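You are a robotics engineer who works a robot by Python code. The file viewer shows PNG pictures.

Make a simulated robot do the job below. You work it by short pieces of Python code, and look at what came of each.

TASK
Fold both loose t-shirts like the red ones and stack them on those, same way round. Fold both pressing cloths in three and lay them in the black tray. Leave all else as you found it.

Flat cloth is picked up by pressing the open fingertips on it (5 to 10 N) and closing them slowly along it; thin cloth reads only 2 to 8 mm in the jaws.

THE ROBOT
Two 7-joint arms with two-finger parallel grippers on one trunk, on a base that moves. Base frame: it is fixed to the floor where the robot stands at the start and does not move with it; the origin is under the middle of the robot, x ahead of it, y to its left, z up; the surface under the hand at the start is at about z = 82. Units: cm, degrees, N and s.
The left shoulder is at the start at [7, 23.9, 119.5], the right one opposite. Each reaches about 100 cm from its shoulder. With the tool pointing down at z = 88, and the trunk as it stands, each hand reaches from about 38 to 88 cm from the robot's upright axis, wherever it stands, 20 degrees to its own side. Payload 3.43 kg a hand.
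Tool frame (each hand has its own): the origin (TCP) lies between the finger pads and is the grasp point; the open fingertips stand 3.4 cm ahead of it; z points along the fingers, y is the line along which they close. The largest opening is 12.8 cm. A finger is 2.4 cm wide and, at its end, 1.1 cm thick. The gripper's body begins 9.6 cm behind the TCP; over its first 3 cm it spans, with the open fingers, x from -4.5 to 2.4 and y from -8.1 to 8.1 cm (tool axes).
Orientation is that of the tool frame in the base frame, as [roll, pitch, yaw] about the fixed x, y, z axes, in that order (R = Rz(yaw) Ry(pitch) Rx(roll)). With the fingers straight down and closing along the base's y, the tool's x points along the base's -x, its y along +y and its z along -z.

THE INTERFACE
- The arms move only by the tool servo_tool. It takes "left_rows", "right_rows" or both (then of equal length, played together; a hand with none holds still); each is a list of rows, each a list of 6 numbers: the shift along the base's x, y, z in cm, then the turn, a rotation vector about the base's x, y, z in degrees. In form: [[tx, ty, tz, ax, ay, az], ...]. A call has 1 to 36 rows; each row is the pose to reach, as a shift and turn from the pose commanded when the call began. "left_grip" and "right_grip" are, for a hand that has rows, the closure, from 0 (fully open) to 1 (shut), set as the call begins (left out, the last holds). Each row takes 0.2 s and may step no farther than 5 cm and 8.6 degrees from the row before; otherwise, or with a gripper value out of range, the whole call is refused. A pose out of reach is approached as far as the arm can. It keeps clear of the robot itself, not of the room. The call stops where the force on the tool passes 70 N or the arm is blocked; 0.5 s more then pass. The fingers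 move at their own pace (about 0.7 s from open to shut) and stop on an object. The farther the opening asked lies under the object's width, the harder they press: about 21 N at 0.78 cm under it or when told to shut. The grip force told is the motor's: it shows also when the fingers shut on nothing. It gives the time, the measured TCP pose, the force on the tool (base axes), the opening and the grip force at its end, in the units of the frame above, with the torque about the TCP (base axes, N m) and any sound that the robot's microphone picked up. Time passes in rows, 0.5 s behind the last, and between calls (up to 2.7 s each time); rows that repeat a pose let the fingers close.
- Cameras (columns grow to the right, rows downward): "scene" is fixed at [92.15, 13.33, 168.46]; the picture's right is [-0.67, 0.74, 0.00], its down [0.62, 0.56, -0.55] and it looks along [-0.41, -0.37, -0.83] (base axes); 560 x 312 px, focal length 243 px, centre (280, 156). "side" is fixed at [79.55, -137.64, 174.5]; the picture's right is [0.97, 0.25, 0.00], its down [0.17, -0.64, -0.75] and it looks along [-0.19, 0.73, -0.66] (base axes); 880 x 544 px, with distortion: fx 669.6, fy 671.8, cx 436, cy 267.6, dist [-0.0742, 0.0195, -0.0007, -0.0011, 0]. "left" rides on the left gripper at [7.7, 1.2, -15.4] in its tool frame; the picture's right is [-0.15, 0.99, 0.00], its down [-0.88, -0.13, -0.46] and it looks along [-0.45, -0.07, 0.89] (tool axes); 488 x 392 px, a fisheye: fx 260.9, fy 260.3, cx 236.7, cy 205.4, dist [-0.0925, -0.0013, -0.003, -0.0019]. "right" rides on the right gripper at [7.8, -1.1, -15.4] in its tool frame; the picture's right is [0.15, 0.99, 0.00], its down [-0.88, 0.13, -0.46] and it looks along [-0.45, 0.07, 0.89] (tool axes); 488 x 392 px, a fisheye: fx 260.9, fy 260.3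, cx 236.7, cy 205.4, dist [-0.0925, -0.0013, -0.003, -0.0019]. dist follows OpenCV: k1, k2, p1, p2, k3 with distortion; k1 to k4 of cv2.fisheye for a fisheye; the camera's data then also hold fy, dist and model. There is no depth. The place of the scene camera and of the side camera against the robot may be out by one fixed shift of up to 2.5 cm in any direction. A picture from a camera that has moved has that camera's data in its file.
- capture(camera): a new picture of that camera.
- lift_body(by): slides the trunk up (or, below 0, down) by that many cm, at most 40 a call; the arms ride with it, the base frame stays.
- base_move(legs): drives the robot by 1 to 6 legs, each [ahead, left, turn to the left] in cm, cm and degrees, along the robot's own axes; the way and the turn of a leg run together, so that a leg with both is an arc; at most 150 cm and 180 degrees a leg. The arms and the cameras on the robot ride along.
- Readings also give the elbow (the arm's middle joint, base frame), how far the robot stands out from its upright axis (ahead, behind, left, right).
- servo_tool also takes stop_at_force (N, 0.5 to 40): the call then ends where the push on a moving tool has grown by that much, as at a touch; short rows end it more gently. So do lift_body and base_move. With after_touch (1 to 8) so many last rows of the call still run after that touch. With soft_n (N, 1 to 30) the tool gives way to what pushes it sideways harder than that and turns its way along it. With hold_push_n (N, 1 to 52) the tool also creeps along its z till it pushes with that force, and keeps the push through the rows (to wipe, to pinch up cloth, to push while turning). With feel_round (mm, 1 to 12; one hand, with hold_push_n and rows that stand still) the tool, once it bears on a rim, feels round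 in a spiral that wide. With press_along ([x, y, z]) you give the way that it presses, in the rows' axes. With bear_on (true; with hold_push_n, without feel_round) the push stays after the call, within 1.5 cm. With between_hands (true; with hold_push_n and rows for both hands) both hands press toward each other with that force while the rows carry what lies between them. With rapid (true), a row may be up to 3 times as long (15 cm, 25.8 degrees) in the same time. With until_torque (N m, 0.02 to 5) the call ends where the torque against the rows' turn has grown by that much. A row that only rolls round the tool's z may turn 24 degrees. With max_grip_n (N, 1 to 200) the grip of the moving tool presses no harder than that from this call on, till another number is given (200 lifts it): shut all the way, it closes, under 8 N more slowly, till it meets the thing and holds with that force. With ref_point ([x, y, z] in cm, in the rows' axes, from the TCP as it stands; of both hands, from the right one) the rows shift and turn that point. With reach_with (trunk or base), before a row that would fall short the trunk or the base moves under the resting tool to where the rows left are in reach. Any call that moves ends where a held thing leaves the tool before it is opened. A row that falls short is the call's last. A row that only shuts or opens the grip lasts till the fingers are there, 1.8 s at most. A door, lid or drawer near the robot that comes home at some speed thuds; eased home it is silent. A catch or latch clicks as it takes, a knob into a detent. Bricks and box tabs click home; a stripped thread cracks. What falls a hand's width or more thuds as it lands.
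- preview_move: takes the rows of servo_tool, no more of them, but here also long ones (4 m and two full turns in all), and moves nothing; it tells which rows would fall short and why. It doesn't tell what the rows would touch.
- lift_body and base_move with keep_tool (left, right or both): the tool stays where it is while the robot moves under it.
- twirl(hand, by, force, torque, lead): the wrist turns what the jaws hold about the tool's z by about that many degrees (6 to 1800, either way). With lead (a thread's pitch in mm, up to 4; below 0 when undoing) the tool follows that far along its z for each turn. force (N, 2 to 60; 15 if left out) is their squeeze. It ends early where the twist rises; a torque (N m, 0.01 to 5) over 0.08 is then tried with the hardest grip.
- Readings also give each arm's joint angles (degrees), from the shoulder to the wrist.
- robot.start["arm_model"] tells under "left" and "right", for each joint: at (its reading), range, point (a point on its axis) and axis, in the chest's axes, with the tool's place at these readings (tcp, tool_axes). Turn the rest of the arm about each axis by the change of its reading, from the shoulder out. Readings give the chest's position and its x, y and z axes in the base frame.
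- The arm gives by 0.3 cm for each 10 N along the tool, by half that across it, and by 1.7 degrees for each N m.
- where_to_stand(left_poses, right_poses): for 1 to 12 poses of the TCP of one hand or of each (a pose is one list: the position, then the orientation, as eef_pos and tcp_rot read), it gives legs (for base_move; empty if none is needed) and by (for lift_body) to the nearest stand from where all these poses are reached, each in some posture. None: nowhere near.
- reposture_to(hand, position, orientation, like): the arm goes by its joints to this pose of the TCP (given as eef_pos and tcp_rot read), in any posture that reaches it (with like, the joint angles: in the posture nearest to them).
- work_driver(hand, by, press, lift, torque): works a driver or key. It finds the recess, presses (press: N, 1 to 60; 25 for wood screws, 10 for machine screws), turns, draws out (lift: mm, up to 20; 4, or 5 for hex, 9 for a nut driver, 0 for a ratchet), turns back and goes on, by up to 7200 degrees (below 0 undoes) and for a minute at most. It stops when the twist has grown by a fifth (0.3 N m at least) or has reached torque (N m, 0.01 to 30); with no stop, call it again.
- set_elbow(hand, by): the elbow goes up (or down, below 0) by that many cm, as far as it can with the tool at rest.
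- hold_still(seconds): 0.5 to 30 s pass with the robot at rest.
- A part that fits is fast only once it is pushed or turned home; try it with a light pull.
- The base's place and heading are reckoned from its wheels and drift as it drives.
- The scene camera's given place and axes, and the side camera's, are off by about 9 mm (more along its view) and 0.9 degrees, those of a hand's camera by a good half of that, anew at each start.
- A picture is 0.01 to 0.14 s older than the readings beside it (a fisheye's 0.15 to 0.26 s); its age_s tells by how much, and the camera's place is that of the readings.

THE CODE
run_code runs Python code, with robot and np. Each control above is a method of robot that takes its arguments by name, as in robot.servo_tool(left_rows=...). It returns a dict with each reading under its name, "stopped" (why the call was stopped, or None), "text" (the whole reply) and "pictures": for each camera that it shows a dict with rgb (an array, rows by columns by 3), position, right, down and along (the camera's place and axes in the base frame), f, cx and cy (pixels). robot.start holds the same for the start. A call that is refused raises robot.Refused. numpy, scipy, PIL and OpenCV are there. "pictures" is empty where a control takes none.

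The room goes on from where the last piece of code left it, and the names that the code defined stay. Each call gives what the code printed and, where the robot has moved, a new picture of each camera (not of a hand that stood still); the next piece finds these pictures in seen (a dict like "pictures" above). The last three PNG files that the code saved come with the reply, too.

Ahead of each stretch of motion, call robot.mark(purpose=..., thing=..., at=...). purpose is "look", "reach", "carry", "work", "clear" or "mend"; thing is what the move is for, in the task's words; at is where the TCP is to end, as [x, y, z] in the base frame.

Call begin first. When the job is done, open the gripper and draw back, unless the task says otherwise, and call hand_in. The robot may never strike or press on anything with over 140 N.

Request:
begin()

```text
The code runs in /workdir/runs/start0.
clock: 0.0
left_eef_pos: [36.02, 3.3, 108.54]
left_tcp_rot: [179.8, 0.0, 179.9]
left_contact_force: [0.0, 0.0, 0.0]
left_torque: [0.0, 0.0, 0.0]
left_finger_gap: 12.79
left_gripper_force: 0.0
left_joint angles: [155.3, 3.5, -133.4, 132.9, 145.3, -37.1, 71.9]
left_elbow: [27.0, 24.2, 157.5]
right_eef_pos: [41.51, -43.61, 103.42]
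right_tcp_rot: [179.8, 0.0, -179.9]
right_contact_force: [0.0, 0.0, 0.0]
right_torque: [0.0, 0.0, 0.0]
right_finger_gap: 12.79
right_gripper_force: 0.1
right_joint angles: [-12.6, 122.5, 4.0, 128.3, 110.4, -63.1, 38.2]
right_elbow: [15.3, -60.0, 141.4]
trunk travel left (down, up): [-67.5, 26.5]
robot x, y, heading: [0.11, -0.22, -0.2]
stands out: [47.0, 30.0, 33.0, 69.0]
chest position: [0.31, -0.21, 119.42]
chest axes: [[1.0, 0.0, -0.0026], [0.0, 1.0, 0.0017], [0.0026, -0.0017, 1.0]]
at 0 s; pictures: scene, right, left, side
```

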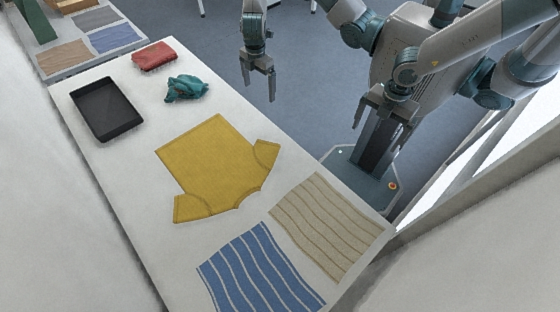

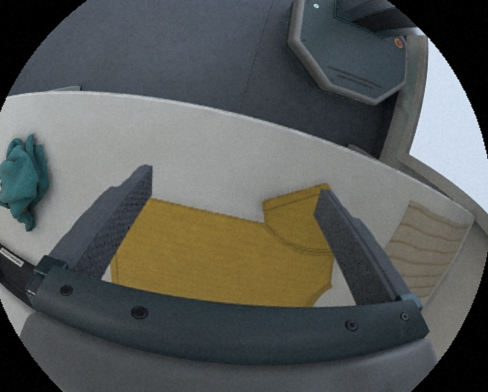

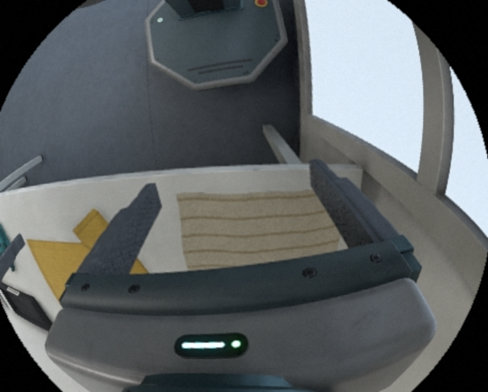

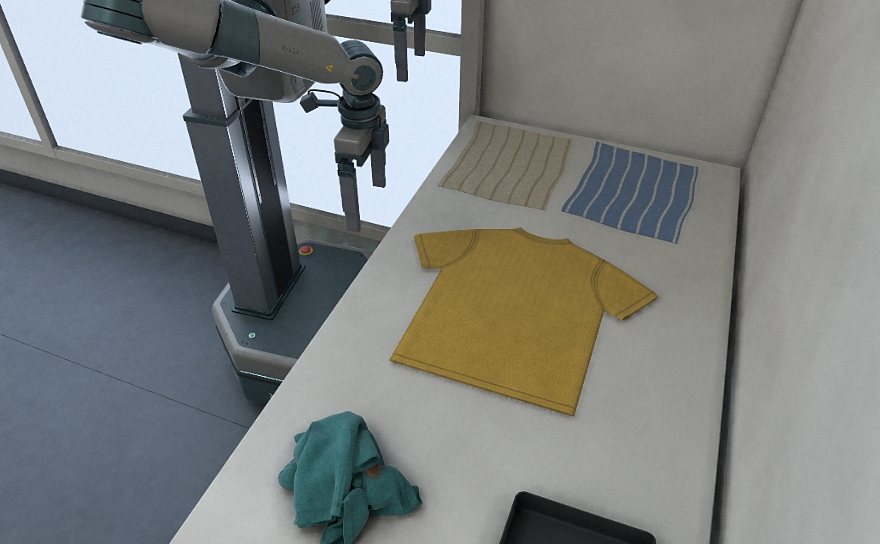

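```python
import numpy as np, cv2, os
from PIL import Image
print(os.getcwd())
st=robot.start
print(st.keys())
for k,v in st['pictures'].items():
    print(k,{a:(b if a!='rgb' else b.shape) for a,b in v.items()})
print(st['arm_model'])
P=st['pictures']
for k in P:
    Image.fromarray(P[k]['rgb']).save(f'start_{k}.png')
im=Image.fromarray(P['scene']['rgb']); im.resize((1680,936),Image.LANCZOS).save('scene_big.png')
im.crop((40,0,260,160)).resize((1320,960),Image.LANCZOS).save('scene_crop.png')
im=Image.fromarray(P['side']['rgb']); im.resize((1760,1088),Image.LANCZOS).save('side_big.png')
```

```text
/workdir/runs/start0
dict_keys(['stopped', 'text', 'clock', 'left_eef_pos', 'left_tcp_rot', 'left_contact_force', 'left_torque', 'left_finger_gap', 'left_gripper_force', 'left_joint angles', 'left_elbow', 'right_eef_pos', 'right_tcp_rot', 'right_contact_force', 'right_torque', 'right_finger_gap', 'right_gripper_force', 'right_joint angles', 'right_elbow', 'trunk travel left (down, up)', 'robot x, y, heading', 'stands out', 'chest position', 'chest axes', 'pictures', 'arm_model'])
scene {'position': array([ 92.15,  13.33, 168.46]), 'right': array([-0.6724,  0.7402,  0.    ]), 'down': array([ 0.616 ,  0.5596, -0.5544]), 'along': array([-0.4104, -0.3728, -0.8322]), 'f': 243.0, 'cx': 280.0, 'cy': 156.0, 'age_s': 0.021, 'rgb': (312, 560, 3)}
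right {'position': array([ 33.76, -44.8 , 118.8 ]), 'right': array([-0.1479,  0.989 ,  0.002 ]), 'down': array([0.8801, 0.1307, 0.4566]), 'along': array([ 0.4513,  0.0693, -0.8897]), 'f': 260.9, 'cx': 236.7, 'cy': 205.4, 'fy': 260.3, 'dist': array([-0.0925, -0.0013, -0.003 , -0.0019]), 'model': 'fisheye', 'age_s': 0.192, 'rgb': (392, 488, 3)}
left {'position': array([ 28.3 ,   4.48, 123.91]), 'right': array([0.1484, 0.9889, 0.0022]), 'down': array([ 0.8806, -0.1331,  0.4546]), 'along': array([ 0.4499, -0.0655, -0.8906]), 'f': 260.9, 'cx': 236.7, 'cy': 205.4, 'fy': 260.3, 'dist': array([-0.0925, -0.0013, -0.003 , -0.0019]), 'model': 'fisheye', 'age_s': 0.166, 'rgb': (392, 488, 3)}
side {'position': array([  79.55, -137.64,  174.5 ]), 'right': array([0.967 , 0.2549, 0.    ]), 'down': array([ 0.1678, -0.6366, -0.7527]), 'along': array([-0.1918,  0.7279, -0.6583]), 'f': 669.6, 'cx': 436.0, 'cy': 267.6, 'fy': 671.8, 'dist': array([-0.0742,  0.0195, -0.0007, -0.0011,  0.    ]), 'model': 'radial', 'age_s': 0.026, 'rgb': (544, 880, 3)}
{'left': {'at': [155.32, 3.51, -133.43, 132.89, 145.28, -37.1, 71.9], 'range': [[-66.0, 170.0], [-23.0, 147.0], [-147.0, 147.0], [2.0, 144.0], [-164.0, 164.0], [-115.0, 115.0], [-172.0, 172.0]], 'point': [[6.69, 16.54, 0.02], [6.69, 24.15, 0.01], [12.02, 24.96, 11.68], [26.55, 24.48, 38.11], [31.01, 16.83, 31.16], [35.35, 3.69, 12.93], [35.38, 3.69, 7.43]], 'axis': [[0.0, -1.0, 0.0017], [-0.9097, 0.0007, 0.4152], [-0.4144, -0.0628, -0.9079], [0.6432, 0.6856, -0.341], [-0.1896, 0.5741, 0.7965], [-0.9512, -0.3085, -0.0041], [-0.0045, 0.0004, 1.0]], 'slides': [False, False, False, False, False, False, False], 'tcp': [35.46, 3.68, -10.67], 'tool_axes': [[-1.0, 0.0023, -0.0045], [0.0023, 1.0, -0.0004], [0.0045, -0.0004, -1.0]]}, 'right': {'at': [-12.64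, 122.48, 4.04, 128.27, 110.38, -63.05, 38.17], 'range': [[-66.0, 170.0], [-23.0, 147.0], [-147.0, 147.0], [2.0, 144.0], [-164.0, 164.0], [-115.0, 115.0], [-172.0, 172.0]], 'point': [[6.69, -16.12, 0.08], [6.69, -23.74, 0.09], [8.19, -34.57, 6.85], [14.89, -59.71, 22.1], [24.75, -55.86, 18.29], [40.84, -43.24, 8.0], [40.87, -43.24, 2.5]], 'axis': [[0.0, -1.0, 0.0017], [-0.9763, 0.0004, 0.2163], [0.1161, -0.8427, 0.5257], [0.1132, 0.5371, 0.8359], [0.7028, 0.5514, -0.4495], [0.6189, -0.7854, 0.0041], [0.0058, -0.0007, -1.0]], 'slides': [False, False, False, False, False, False, False], 'tcp': [40.97, -43.25, -15.6], 'tool_axes': [[-1.0, -0.0013, -0.0058], [-0.0013, 1.0, -0.0007], [0.0058, -0.0007, -1.0]]}}
at 0 s; pictures: scene_big.png, scene_crop.png, side_big.png
```

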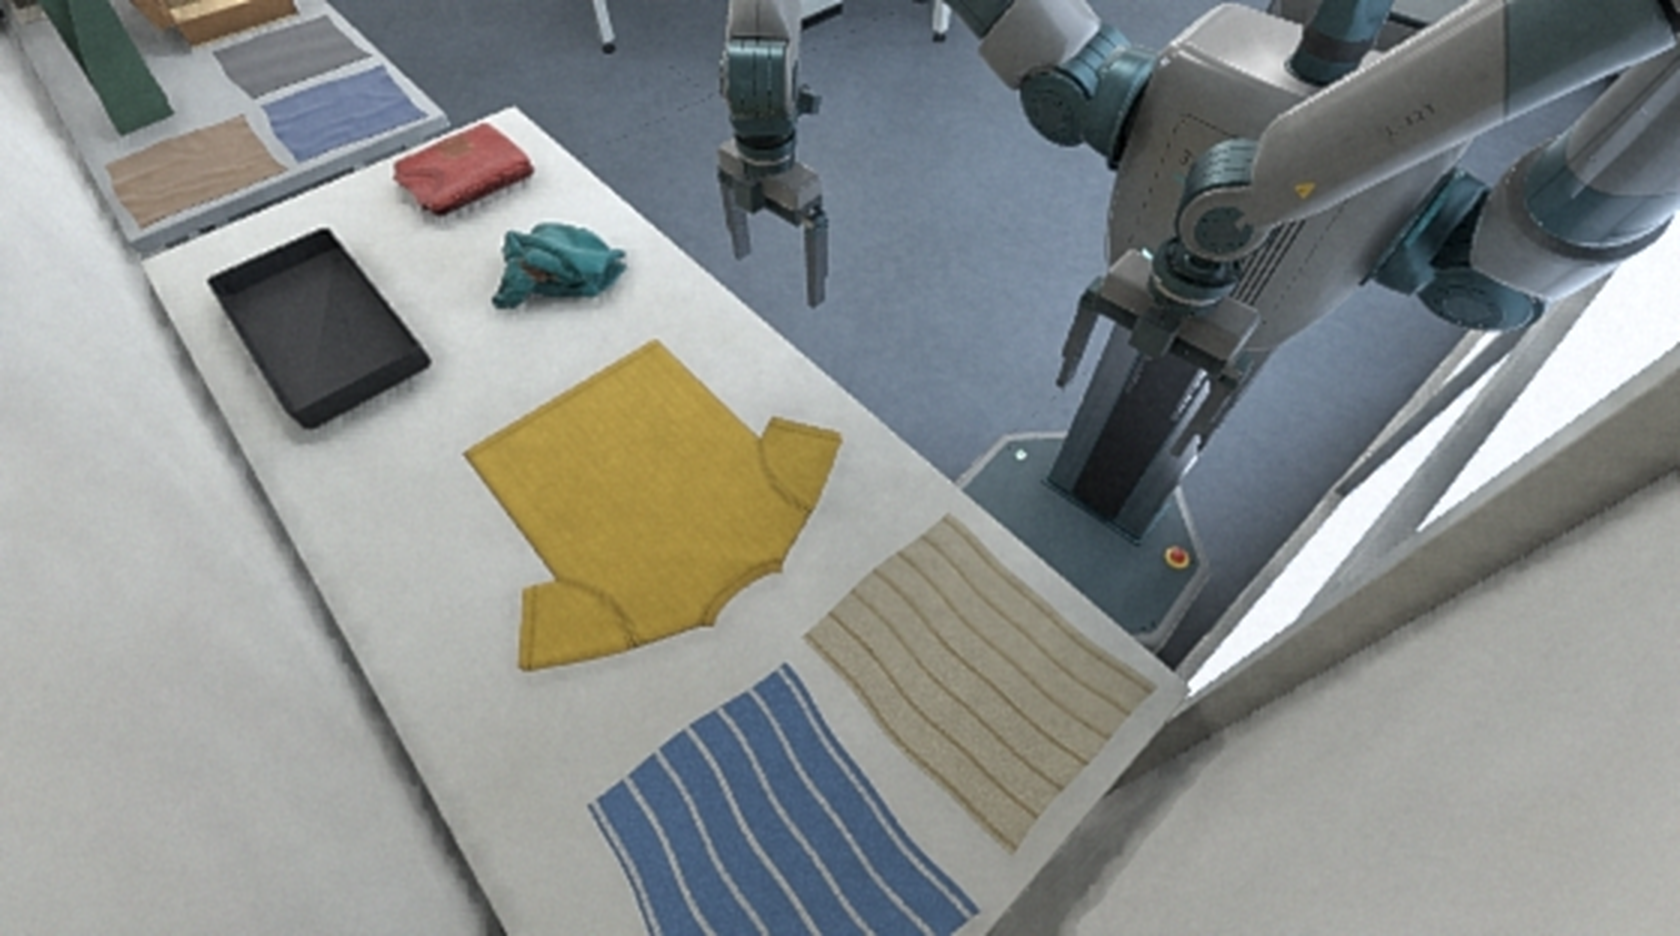

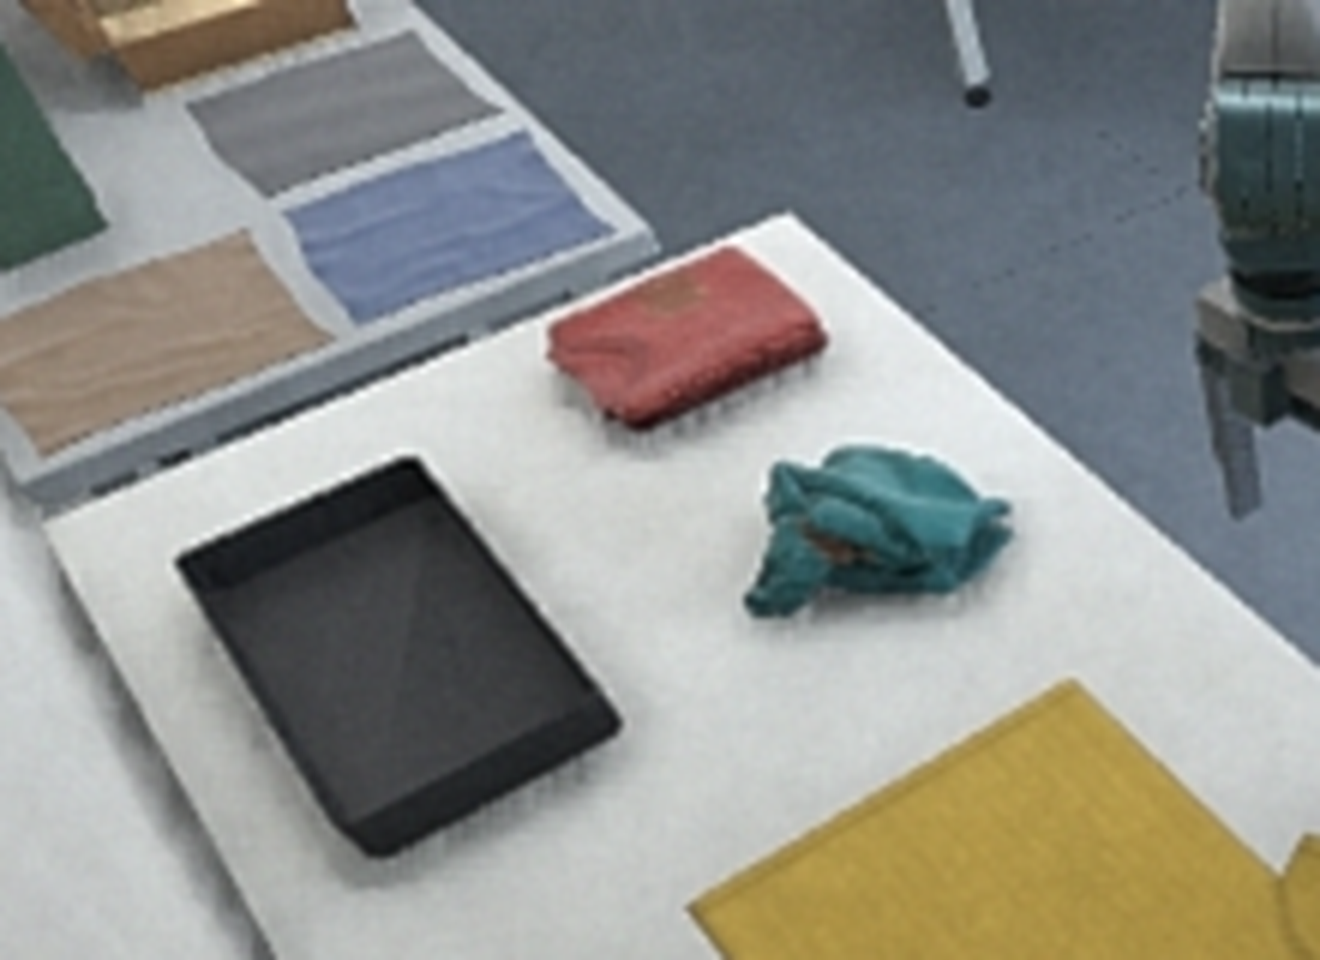

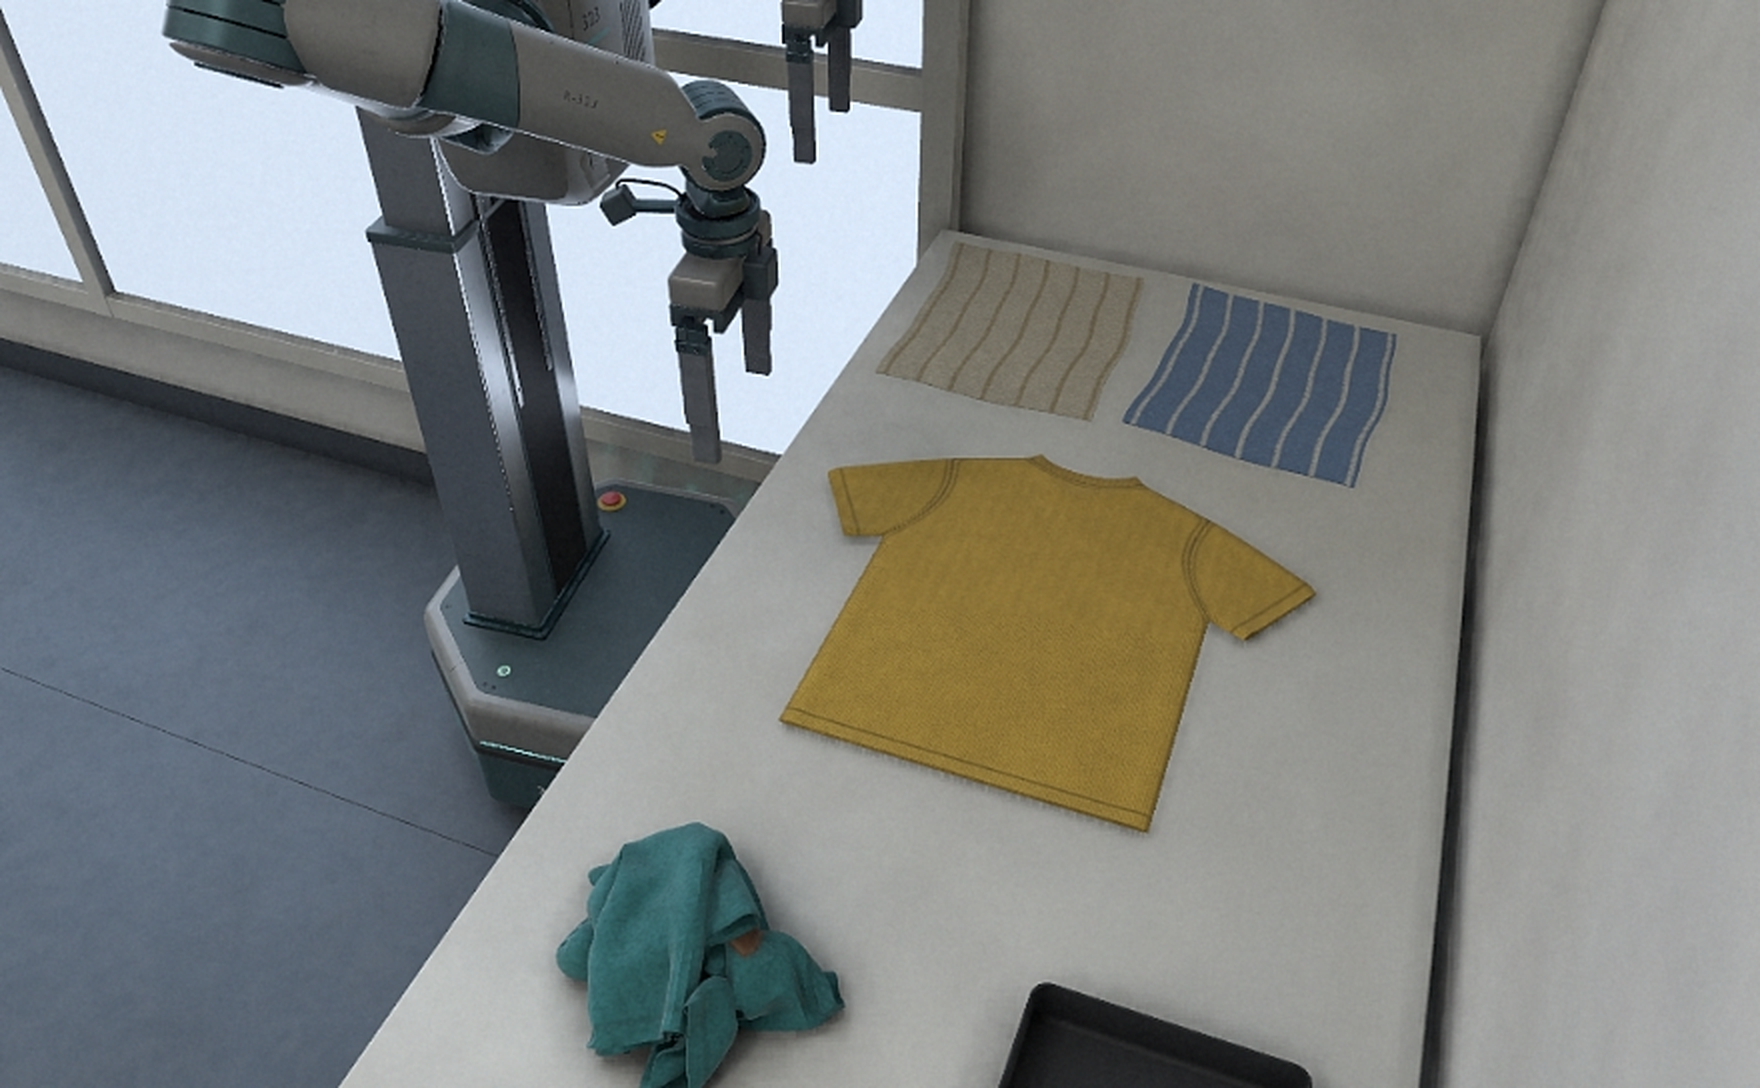

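```python
from scipy.spatial.transform import Rotation as Rot
def proj(c,X):
    X=np.asarray(X,float); d=X-c['position']
    x=d@c['right']; y=d@c['down']; z=d@c['along']
    fy=c.get('fy',c['f']); m=c.get('model')
    if m=='fisheye':
        r=np.hypot(x,y); th=np.arctan2(r,z); k=c['dist']
        td=th*(1+k[0]*th**2+k[1]*th**4+k[2]*th**6+k[3]*th**8)
        s=td/np.maximum(r,1e-9); u=x*s; v=y*s
        bad=th>1.35
        u=np.where(bad,1e3,u)
    else:
        zz=np.where(z>1e-3,z,1e-3); u=x/zz; v=y/zz
        if m=='radial':
            k1,k2,p1,p2,k3=c['dist']; r2=u*u+v*v; q=1+k1*r2+k2*r2**2+k3*r2**3
            u,v=u*q+2*p1*u*v+p2*(r2+2*u*u), v*q+p1*(r2+2*v*v)+2*p2*u*v
    return np.stack([c['cx']+c['f']*u,c['cy']+fy*v],-1)
def ray(c,px):
    px=np.asarray(px,float); fy=c.get('fy',c['f']); m=c.get('model')
    K=np.array([[c['f'],0,c['cx']],[0,fy,c['cy']],[0,0,1]])
    if m=='fisheye':
        u=(px[0]-c['cx'])/c['f']; v=(px[1]-c['cy'])/fy; td=np.hypot(u,v); k=c['dist']; th=td
        for _ in range(30): th=td/(1+k[0]*th**2+k[1]*th**4+k[2]*th**6+k[3]*th**8)
        d=np.array([u/max(td,1e-9)*np.sin(th),v/max(td,1e-9)*np.sin(th),np.cos(th)])
    elif m=='radial':
        n=cv2.undistortPoints(px.reshape(1,1,2),K,np.array(c['dist'])).ravel(); d=np.array([n[0],n[1],1])
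    else: d=np.array([(px[0]-c['cx'])/c['f'],(px[1]-c['cy'])/fy,1])
    w=d[0]*c['right']+d[1]*c['down']+d[2]*c['along']; return w/np.linalg.norm(w)
def unp(c,px,z=82.):
    w=ray(c,px); return c['position']+w*(z-c['position'][2])/w[2]
def tri(obs):
    A=np.zeros((3,3));b=np.zeros(3)
    for c,px in obs:
        w=ray(c,px);M=np.eye(3)-np.outer(w,w);A+=M;b+=M@c['position']
    X=np.linalg.solve(A,b)
    return X,[np.linalg.norm(np.cross(X-c['position'],ray(c,px))) for c,px in obs]
def topmap(c,xr=(25,110),yr=(-150,35),z=82.,s=8,grid=10,fn=None,marks=None):
    # picture: up = +x, left = +y
    H=int((xr[1]-xr[0])*s);W=int((yr[1]-yr[0])*s)
    xs=xr[1]-(np.arange(H)+.5)/s; ys=yr[1]-(np.arange(W)+.5)/s
    X=np.stack([np.repeat(xs[:,None],W,1),np.repeat(ys[None],H,0),np.full((H,W),z)],-1)
    p=proj(c,X).astype(np.float32)
    im=cv2.remap(c['rgb'],p[...,0],p[...,1],cv2.INTER_CUBIC)
    if grid:
        ov=im.copy()
        for x in range(int(np.ceil(xr[0]/grid))*grid,int(xr[1])+1,grid):
            r=int((xr[1]-x)*s); cv2.line(ov,(0,r),(W,r),(255,255,255),1); cv2.putText(im,str(x),(2,r-2),0,.45,(255,0,255),1);cv2.putText(ov,str(x),(2,r-2),0,.45,(255,0,255),1)
        for y in range(int(np.ceil(yr[0]/grid))*grid,int(yr[1])+1,grid):
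            q=int((yr[1]-y)*s); cv2.line(ov,(q,0),(q,H),(255,255,255),1); cv2.putText(im,str(y),(q+2,12),0,.45,(255,0,255),1);cv2.putText(ov,str(y),(q+2,12),0,.45,(255,0,255),1)
        im=cv2.addWeighted(im,.7,ov,.3,0)
    if marks:
        for m in marks:
            cv2.circle(im,(int((yr[1]-m[1])*s),int((xr[1]-m[0])*s)),4,(255,0,0),1)
    if fn: Image.fromarray(im).save(fn)
    return im
def crop(c,box,k,fn):
    im=Image.fromarray(c['rgb']).crop(box); im=im.resize((im.width*k,im.height*k),Image.BICUBIC); 
    if fn: im.save(fn)
    return np.array(im)
topmap(P['scene'],fn='a.png');topmap(P['side'],fn='b.png');topmap(P['right'],fn='c.png')
pairs={'hemNear':((655,340),(780,719)),'hemFar':((465,454),(1149,831)),'slvNearTop':((841,435),(829,469)),'slvNearBot':((772,418),(846,535)),'slvFarTop':((520,669),(1316,594)),'slvFarBot':((524,589),(1245,640)),'neckN':((781,572),(1042,455)),'neckF':((712,626),(1139,478)),'beige1':((950,513),(877,373)),'beige2':((804,637),(1091,420)),'beige3':((1015,853),(1143,279)),'beige4':((1157,686),(955,243)),'blue1':((786,662),(1124,421)),'blue2':((588,806),(1356,488)),'blue3':((980,913),(1193,283))}
for k,(a,b) in pairs.items():
    a=(np.array(a)+.5)/3-.5;b=(np.array(b)+.5)/2-.5
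    X,e=tri([(P['scene'],a),(P['side'],b)])
    print(k,X.round(1),np.round(e,2),unp(P['scene'],a).round(1),unp(P['side'],b).round(1))
```

```text
hemNear [ 51.6 -63.2  83.5] [0.24 0.24] [ 51.2 -64.5  82. ] [ 50.9 -61.9  82. ]
hemFar [ 84.5 -66.6  82.9] [0.26 0.26] [ 84.1 -67.4  82. ] [ 84.8 -65.9  82. ]
slvNearTop [ 46.  -28.4  84.1] [0.17 0.17] [ 45.1 -29.4  82. ] [ 45.1 -25.7  82. ]
slvNearBot [ 50.5 -38.1  83.9] [0.05 0.05] [ 49.7 -39.2  82. ] [ 49.9 -36.   82. ]
slvFarTop [ 97.4 -34.   83.2] [0.5 0.5] [ 97.  -34.6  82. ] [ 98.1 -32.6  82. ]
slvFarBot [ 90.9 -42.3  83.3] [0.33 0.33] [ 90.6 -43.1  82. ] [ 91.4 -41.   82. ]
neckN [ 67.6 -19.6  84. ] [0.28 0.28] [ 66.7 -20.3  82. ] [ 67.6 -17.2  82. ]
neckF [ 78.4 -20.8  83.8] [0.33 0.33] [ 77.7 -21.5  82. ] [ 78.7 -18.5  82. ]
beige1 [46.1 -8.9 84. ] [0.13 0.13] [44.8 -9.5 82. ] [45.5 -6.2 82. ]
beige2 [ 71.9 -11.5  83.8] [0.36 0.36] [ 71. -12.  82.] [72.1 -9.1 82. ]
beige3 [74.2 20.6 84.5] [0.49 0.49] [73.2 20.9 82. ] [74.6 24.8 82. ]
beige4 [48.8 22.9 84.8] [0.12 0.12] [47.2 23.3 82. ] [48.  27.7 82. ]
blue1 [ 75.5 -10.9  84. ] [0.36 0.36] [ 74.8 -11.4  82. ] [75.8 -8.3 82. ]
blue2 [101.3 -15.8  83.3] [0.68 0.68] [100.7 -16.1  82. ] [102.3 -14.   82. ]
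blue3 [80.8 21.1 84.6] [0.4 0.4] [80.1 21.4 82. ] [81.3 25.5 82. ]
at 0 s; pictures: a.png, b.png, c.png
```

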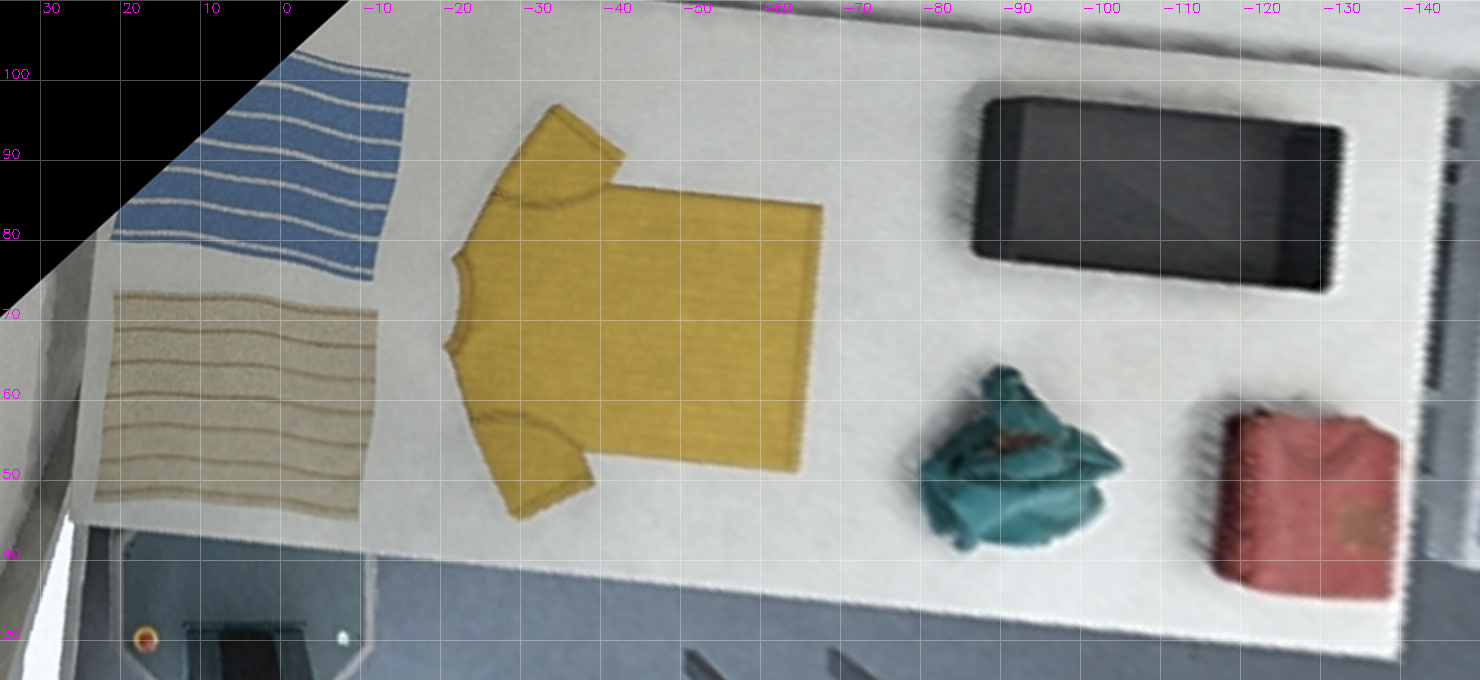

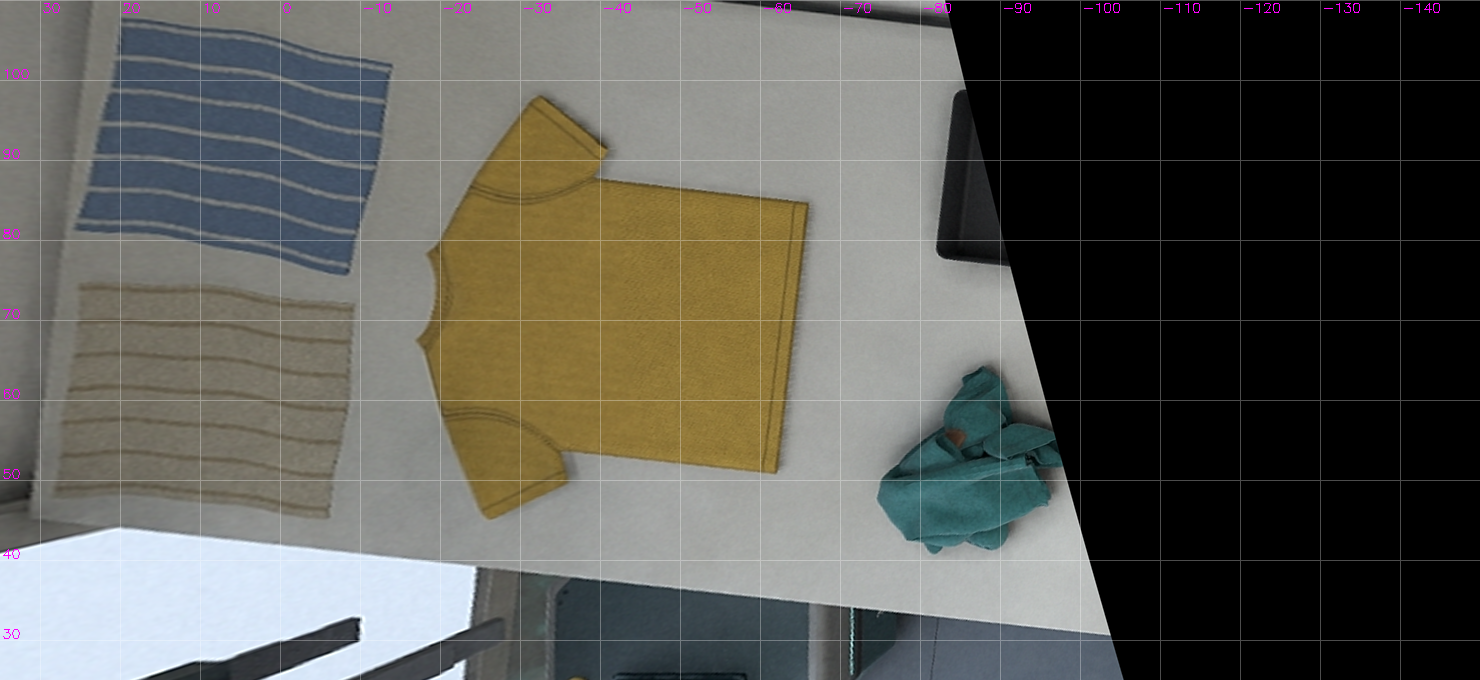

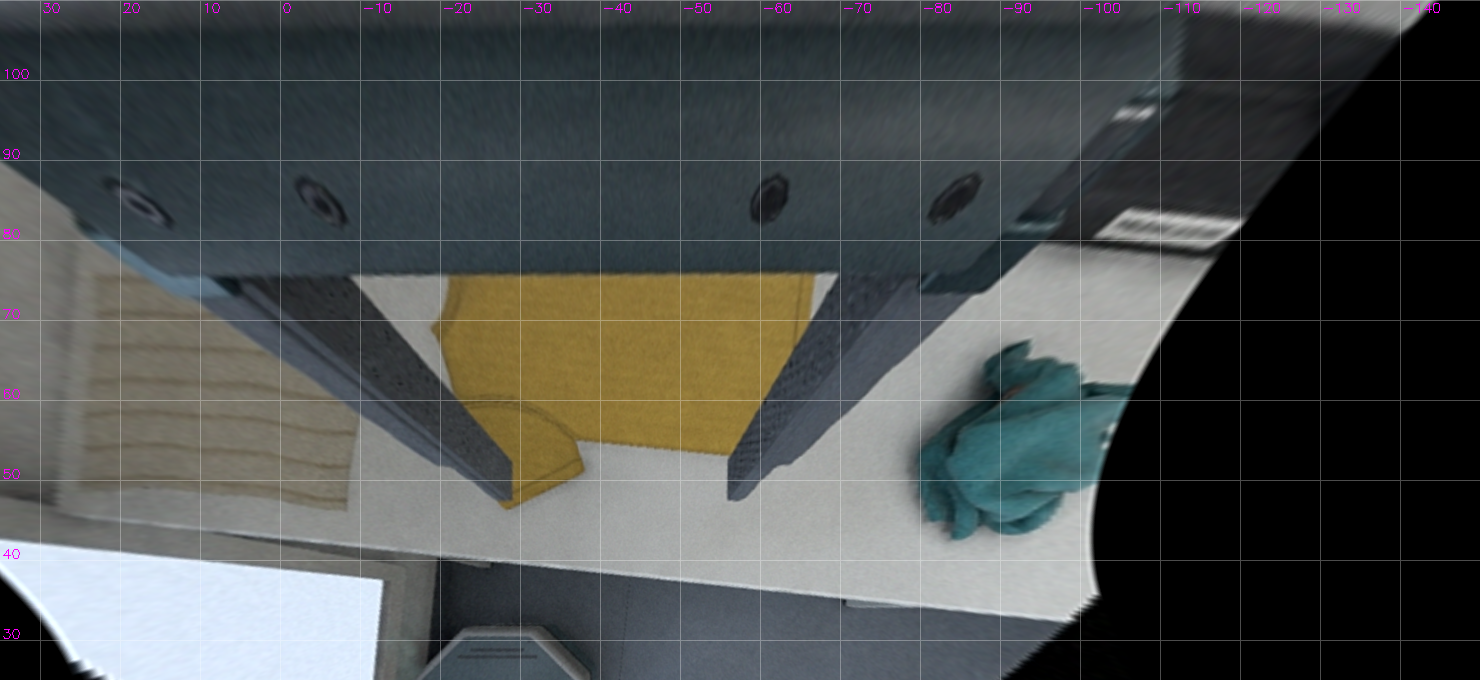

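```python
crop(P['right'],(0,0,488,392),3,'a.png');crop(P['left'],(0,0,488,392),3,'b.png');crop(P['scene'],(120,30,190,80),18,'c.png')
```

```text
at 0 s; pictures: a.png, b.png, c.png
```

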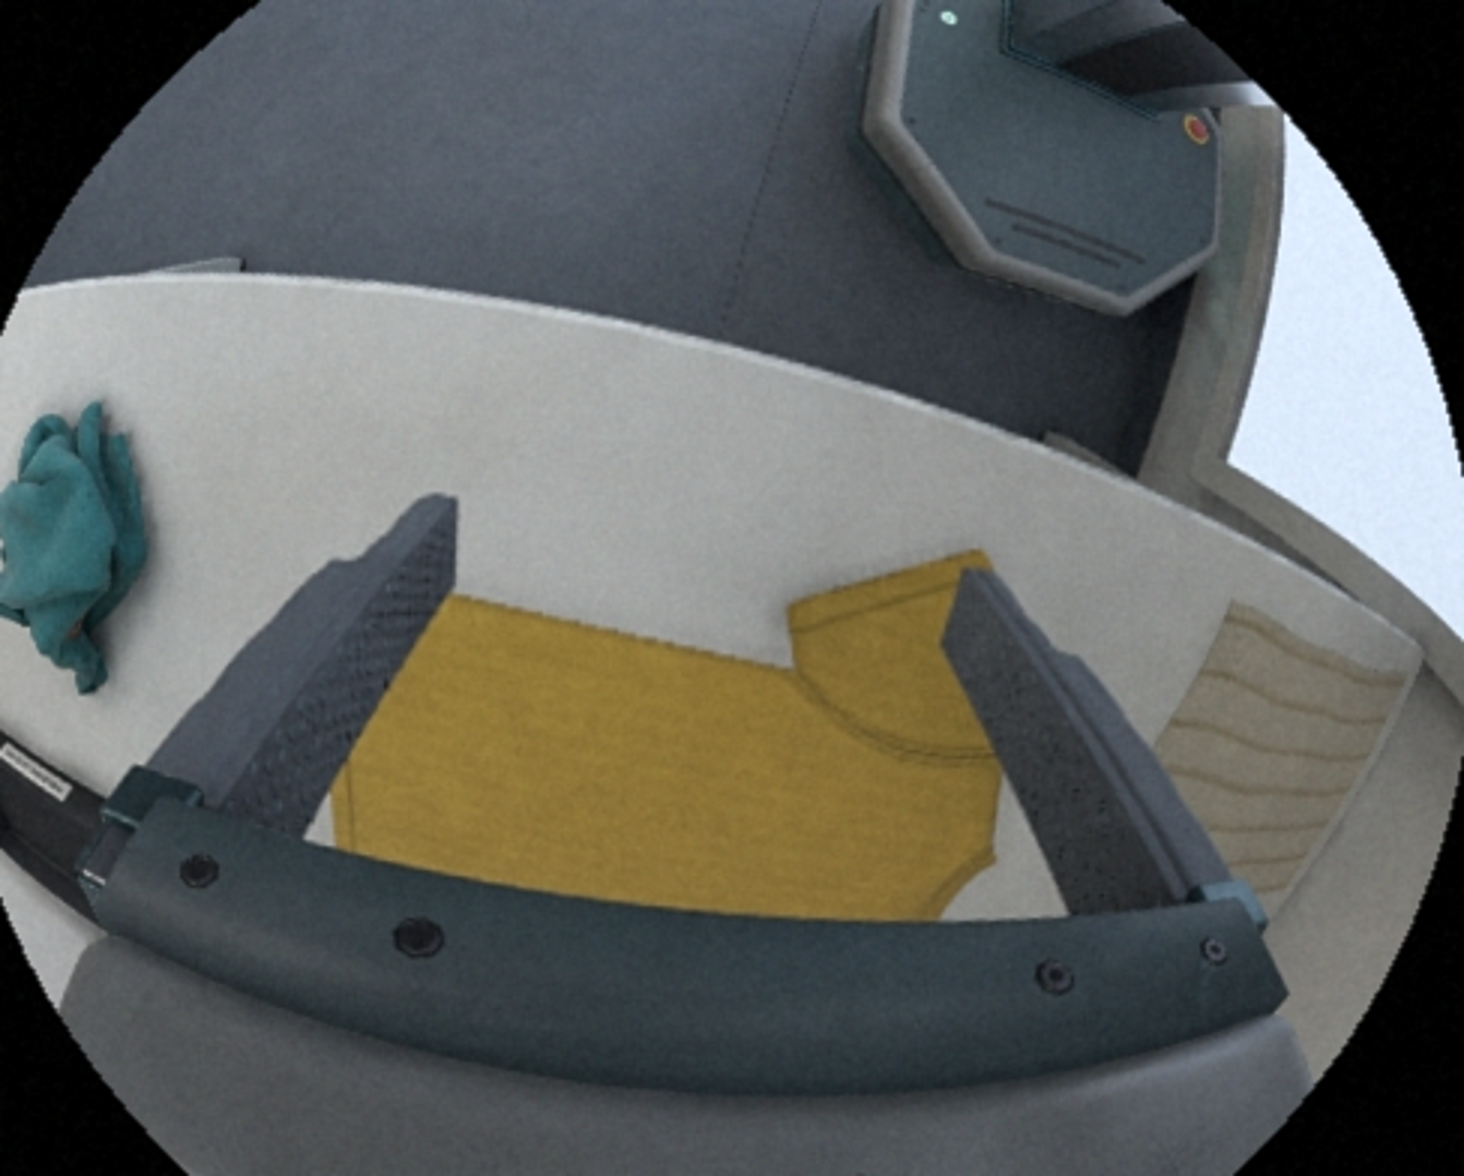

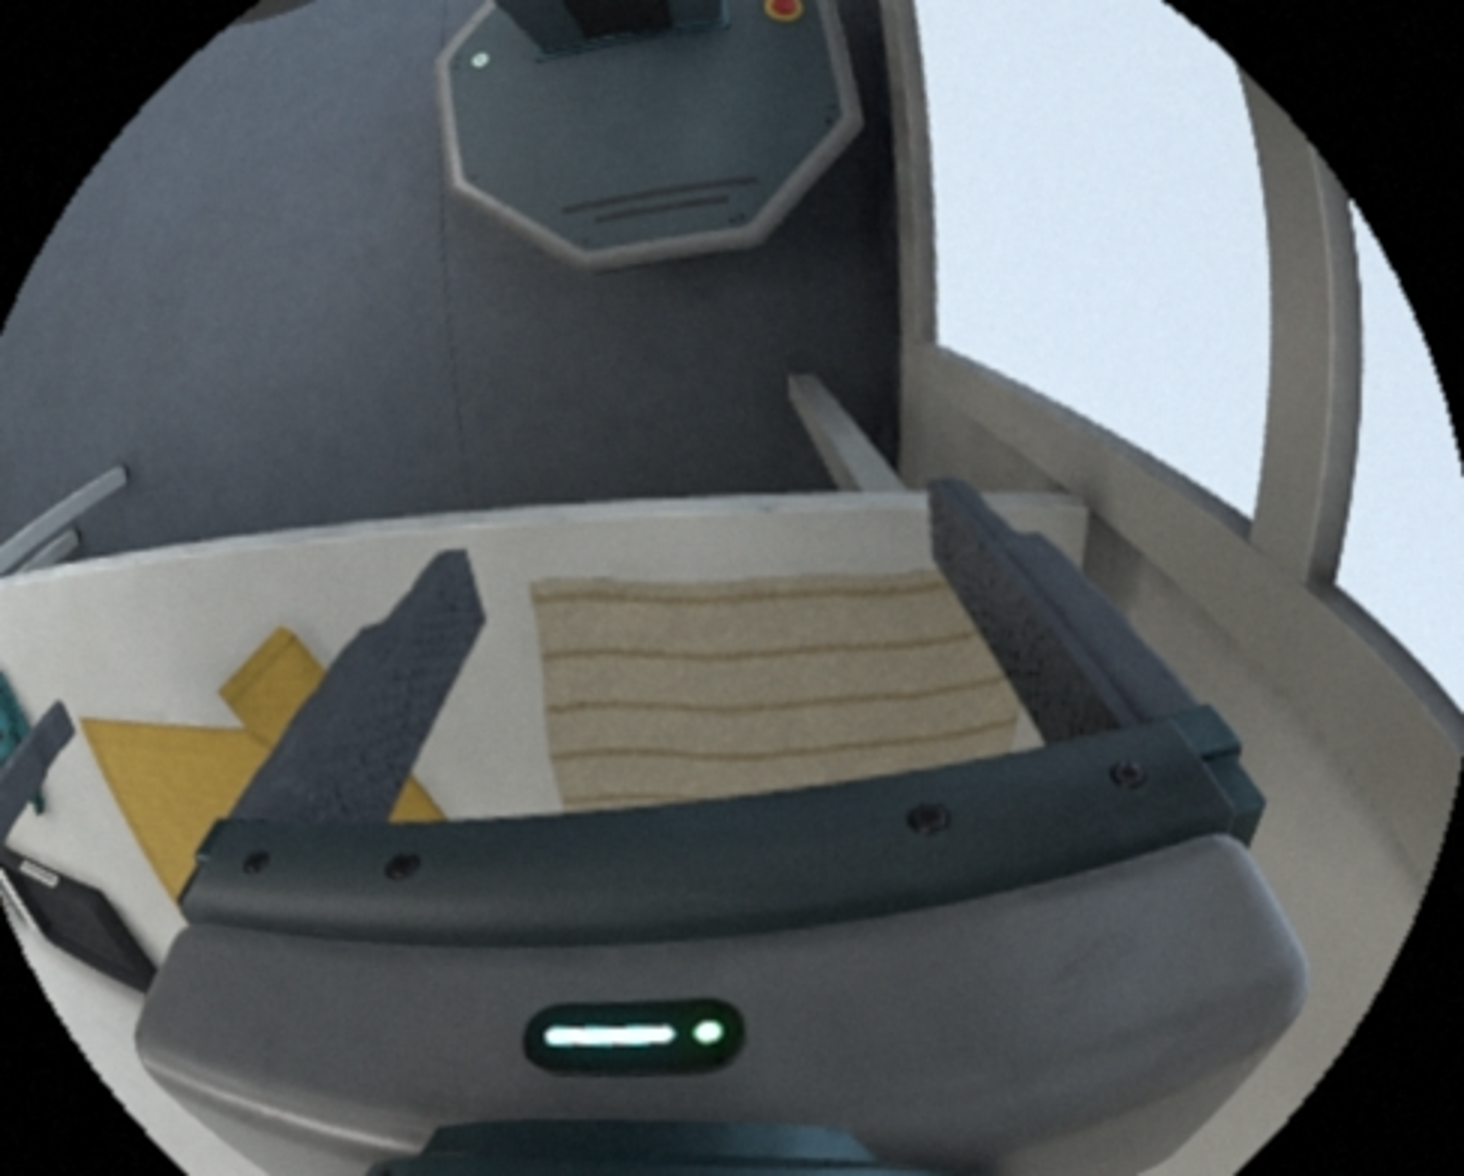

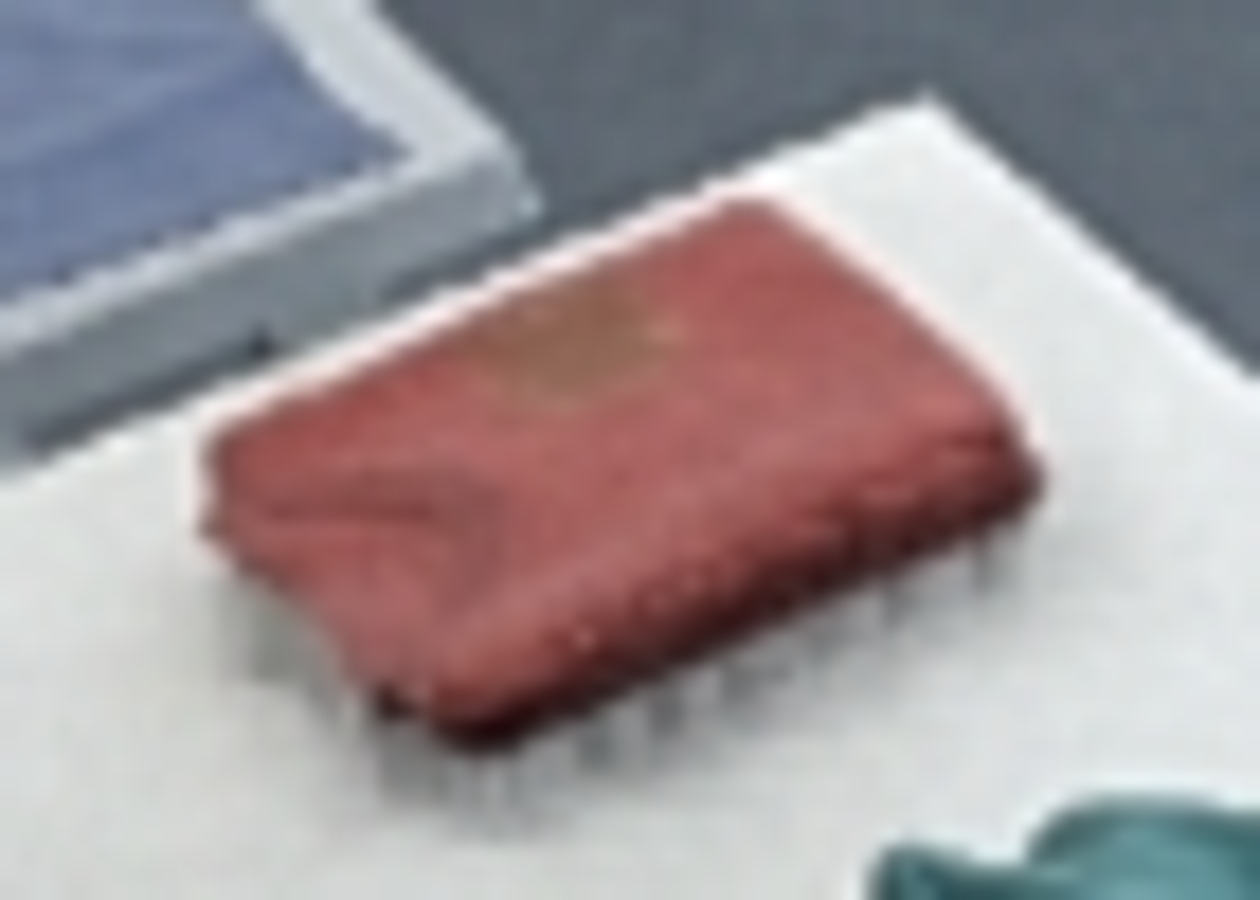

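```python
from scipy.optimize import least_squares
def Rof(rpy): return Rot.from_euler('xyz',rpy,degrees=True).as_matrix()
def px(p,k): return (np.array(p,float)+.5)/k-.5
CAL={k:np.zeros(6) for k in ['scene','side','left','right']}
def corr(c,p):
    c=dict(c); A=np.stack([c['right'],c['down'],c['along']],1)
    U,_,Vt=np.linalg.svd(A); A=U@Vt
    c['position']=c['position']+A@p[:3]; A=A@Rot.from_rotvec(np.radians(p[3:])).as_matrix()
    c['right'],c['down'],c['along']=A.T; return c
obs=[] # (name, camname, camdict, px)
for k,(a,b) in pairs.items():
    obs+=[(k,'scene',P['scene'],px(a,3)),(k,'side',P['side'],px(b,2))]
obs+=[('slvNearBot','right',P['right'],px((787,605),3)),('slvNearTop','right',P['right'],px((982,547),3)),('neckN','right',P['right'],px((997,860),3)),('beige1','right',P['right'],px((1231,599),3)),('beige4','right',P['right'],px((1405,673),3)),
('slvNearBot','left',P['left'],px((219,691),3)),('slvNearTop','left',P['left'],px((284,625),3)),('hemNear','left',P['left'],px((80,718),3)),('beige1','left',P['left'],px((531,581),3)),
('pitN','right',P['right'],px((793,669),3)),('pitN','left',P['left'],px((244,729),3)),('pitN','side',P['side'],px((882,537),2)),('pitN','scene',P['scene'],px((762,440),3)),
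('tcorner','right',P['right'],px((1424,652),3)),('tcorner','left',P['left'],px((1088,508),3)),('tcorner','side',P['side'],px((942,230),2)),('tcorner','scene',P['scene'],px((1188,685),3)),
('led','right',P['right'],px((948,17),3)),('led','left',P['left'],px((480,60),3)),('led','side',P['side'],px((503,671),2)),('led','scene',P['scene'],px((1021,454),3)),
('estop','right',P['right'],px((1197,128),3)),('estop','left',P['left'],px((784,6),3)),('estop','side',P['side'],px((611,499),2)),('estop','scene',P['scene'],px((1177,556),3))]
def toolpt(r,h,p): return np.array(r[h+'_eef_pos'])+Rof(r[h+'_tcp_rot'])@np.array(p,float)
known=[('side',P['side'],toolpt(st,'right',[0,-7.5,3.4]),px((708,461),2),1.),('side',P['side'],toolpt(st,'right',[0,6.4,3.4]),px((759,372),2),1.),
('side',P['side'],toolpt(st,'left',[0,-7.5,3.4]),px((805,161),2),1.),('side',P['side'],toolpt(st,'left',[0,6.4,3.4]),px((840,110),2),1.),
('scene',P['scene'],toolpt(st,'right',[-.6,-6.6,3.4]),px((742,257),3),1.),('scene',P['scene'],toolpt(st,'right',[-.6,7.2,3.4]),px((817,305),3),1.),
('scene',P['scene'],toolpt(st,'left',[-1.2,-6.9,3.4]),px((1061,386),3),1.),('scene',P['scene'],toolpt(st,'left',[-1.2,6.9,3.4]),px((1175,456),3),1.),
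('right',P['right'],toolpt(st,'right',[1.2,-6.4,3.4]),px((457,497),3),2.),('right',P['right'],toolpt(st,'right',[-1.2,-6.4,3.4]),px((456,585),3),2.),
('right',P['right'],toolpt(st,'right',[1.2,6.4,3.4]),px((962,568),3),2.),('right',P['right'],toolpt(st,'right',[-1.2,6.4,3.4]),px((942,645),3),2.),
('left',P['left'],toolpt(st,'left',[1.2,-6.4,3.4]),px((466,549),3),2.),('left',P['left'],toolpt(st,'left',[-1.2,-6.4,3.4]),px((485,620),3),2.),
('left',P['left'],toolpt(st,'left',[1.2,6.4,3.4]),px((929,484),3),2.),('left',P['left'],toolpt(st,'left',[-1.2,6.4,3.4]),px((933,556),3),2.)]
def BA(obs,known,ztab=None,free=('led','estop')):
    names=sorted({o[0] for o in obs}); cams=['scene','side','left','right']
    X0=[tri([(o[2],o[3]) for o in obs if o[0]==n])[0] for n in names]
    x0=np.r_[np.zeros(24),82.,np.ravel(X0)]
    def f(x):
        cp={c:x[6*i:6*i+6] for i,c in enumerate(cams)}; zt=x[24]; X=dict(zip(names,x[25:].reshape(-1,3))); r=[]
        for n,cn,c,p in obs: r+=list((proj(corr(c,cp[cn]),X[n])-p)/0.7)
        for cn,c,Xk,p,s in known: r+=list((proj(corr(c,cp[cn]),Xk)-p)/s)
        for n in names:
            if n in free or n.startswith('f_'): continue
            dz=0 if n.startswith('t') else (0.15 if n[:2] in('be','bl') else 0.4)
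            r.append((X[n][2]-zt-dz)/0.15)
        for c in cams:
            sp,sa=(1.5,0.8) if c in('scene','side') else (0.4,0.5)
            r+=list(cp[c][:3]/sp)+list(cp[c][3:]/sa)
        r.append((zt-82)/1.0 if ztab is None else (zt-ztab)/0.05)
        return np.array(r)
    s=least_squares(f,x0,loss='soft_l1'); x=s.x
    for i,c in enumerate(cams): CAL[c]=x[6*i:6*i+6]; print(c,CAL[c].round(2))
    print('ztab',x[24],'rms',np.sqrt(np.mean(s.fun**2)))
    rr=s.fun[:2*(len(obs)+len(known))].reshape(-1,2)
    for o,e in zip(obs+known,rr):
        if np.linalg.norm(e)>2: print(' big',o[0],o[1] if isinstance(o[1],str) else o[2].round(1),e.round(1))
    return dict(zip(names,x[25:].reshape(-1,3)))
PT=BA(obs,known)
for k,v in PT.items(): print(k,v.round(1))
def cam(name,src=None): return corr((src or seen)[name],CAL[name])
topmap(cam('scene',P),fn='a.png',z=82.3);topmap(cam('side',P),fn='b.png',z=82.3)
```

```text
scene [ 0.05  0.35  0.52 -0.26 -0.03  0.39]
side [-0.07 -0.17  2.28 -0.62 -0.08 -0.41]
left [ 0.42  0.21 -0.47  0.09 -0.41 -0.03]
right [ 0.03 -0.37  0.97  0.43  0.16  0.14]
ztab 81.7332562136137 rms 0.4509047151656536
beige1 [45.7 -9.1 81.8]
beige2 [ 71.6 -11.7  81.9]
beige3 [73.9 21.  81.9]
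beige4 [48.1 23.4 81.8]
blue1 [ 75.3 -11.   81.9]
blue2 [101.1 -16.   81.9]
blue3 [80.5 21.5 81.9]
estop [-8.  19.4 26.9]
hemFar [ 84.3 -66.6  82.1]
hemNear [ 51.4 -63.2  82.2]
led [ -8.2 -20.6  26.3]
neckF [ 78.1 -21.   82.2]
neckN [ 67.3 -19.7  82.1]
pitN [ 54.  -37.2  82.1]
slvFarBot [ 90.7 -42.5  82.2]
slvFarTop [ 97.2 -34.2  82.1]
slvNearBot [ 50.3 -38.2  82.2]
slvNearTop [ 45.6 -28.6  82.1]
tcorner [45.6 26.3 81.8]
at 0 s; pictures: a.png, b.png
```

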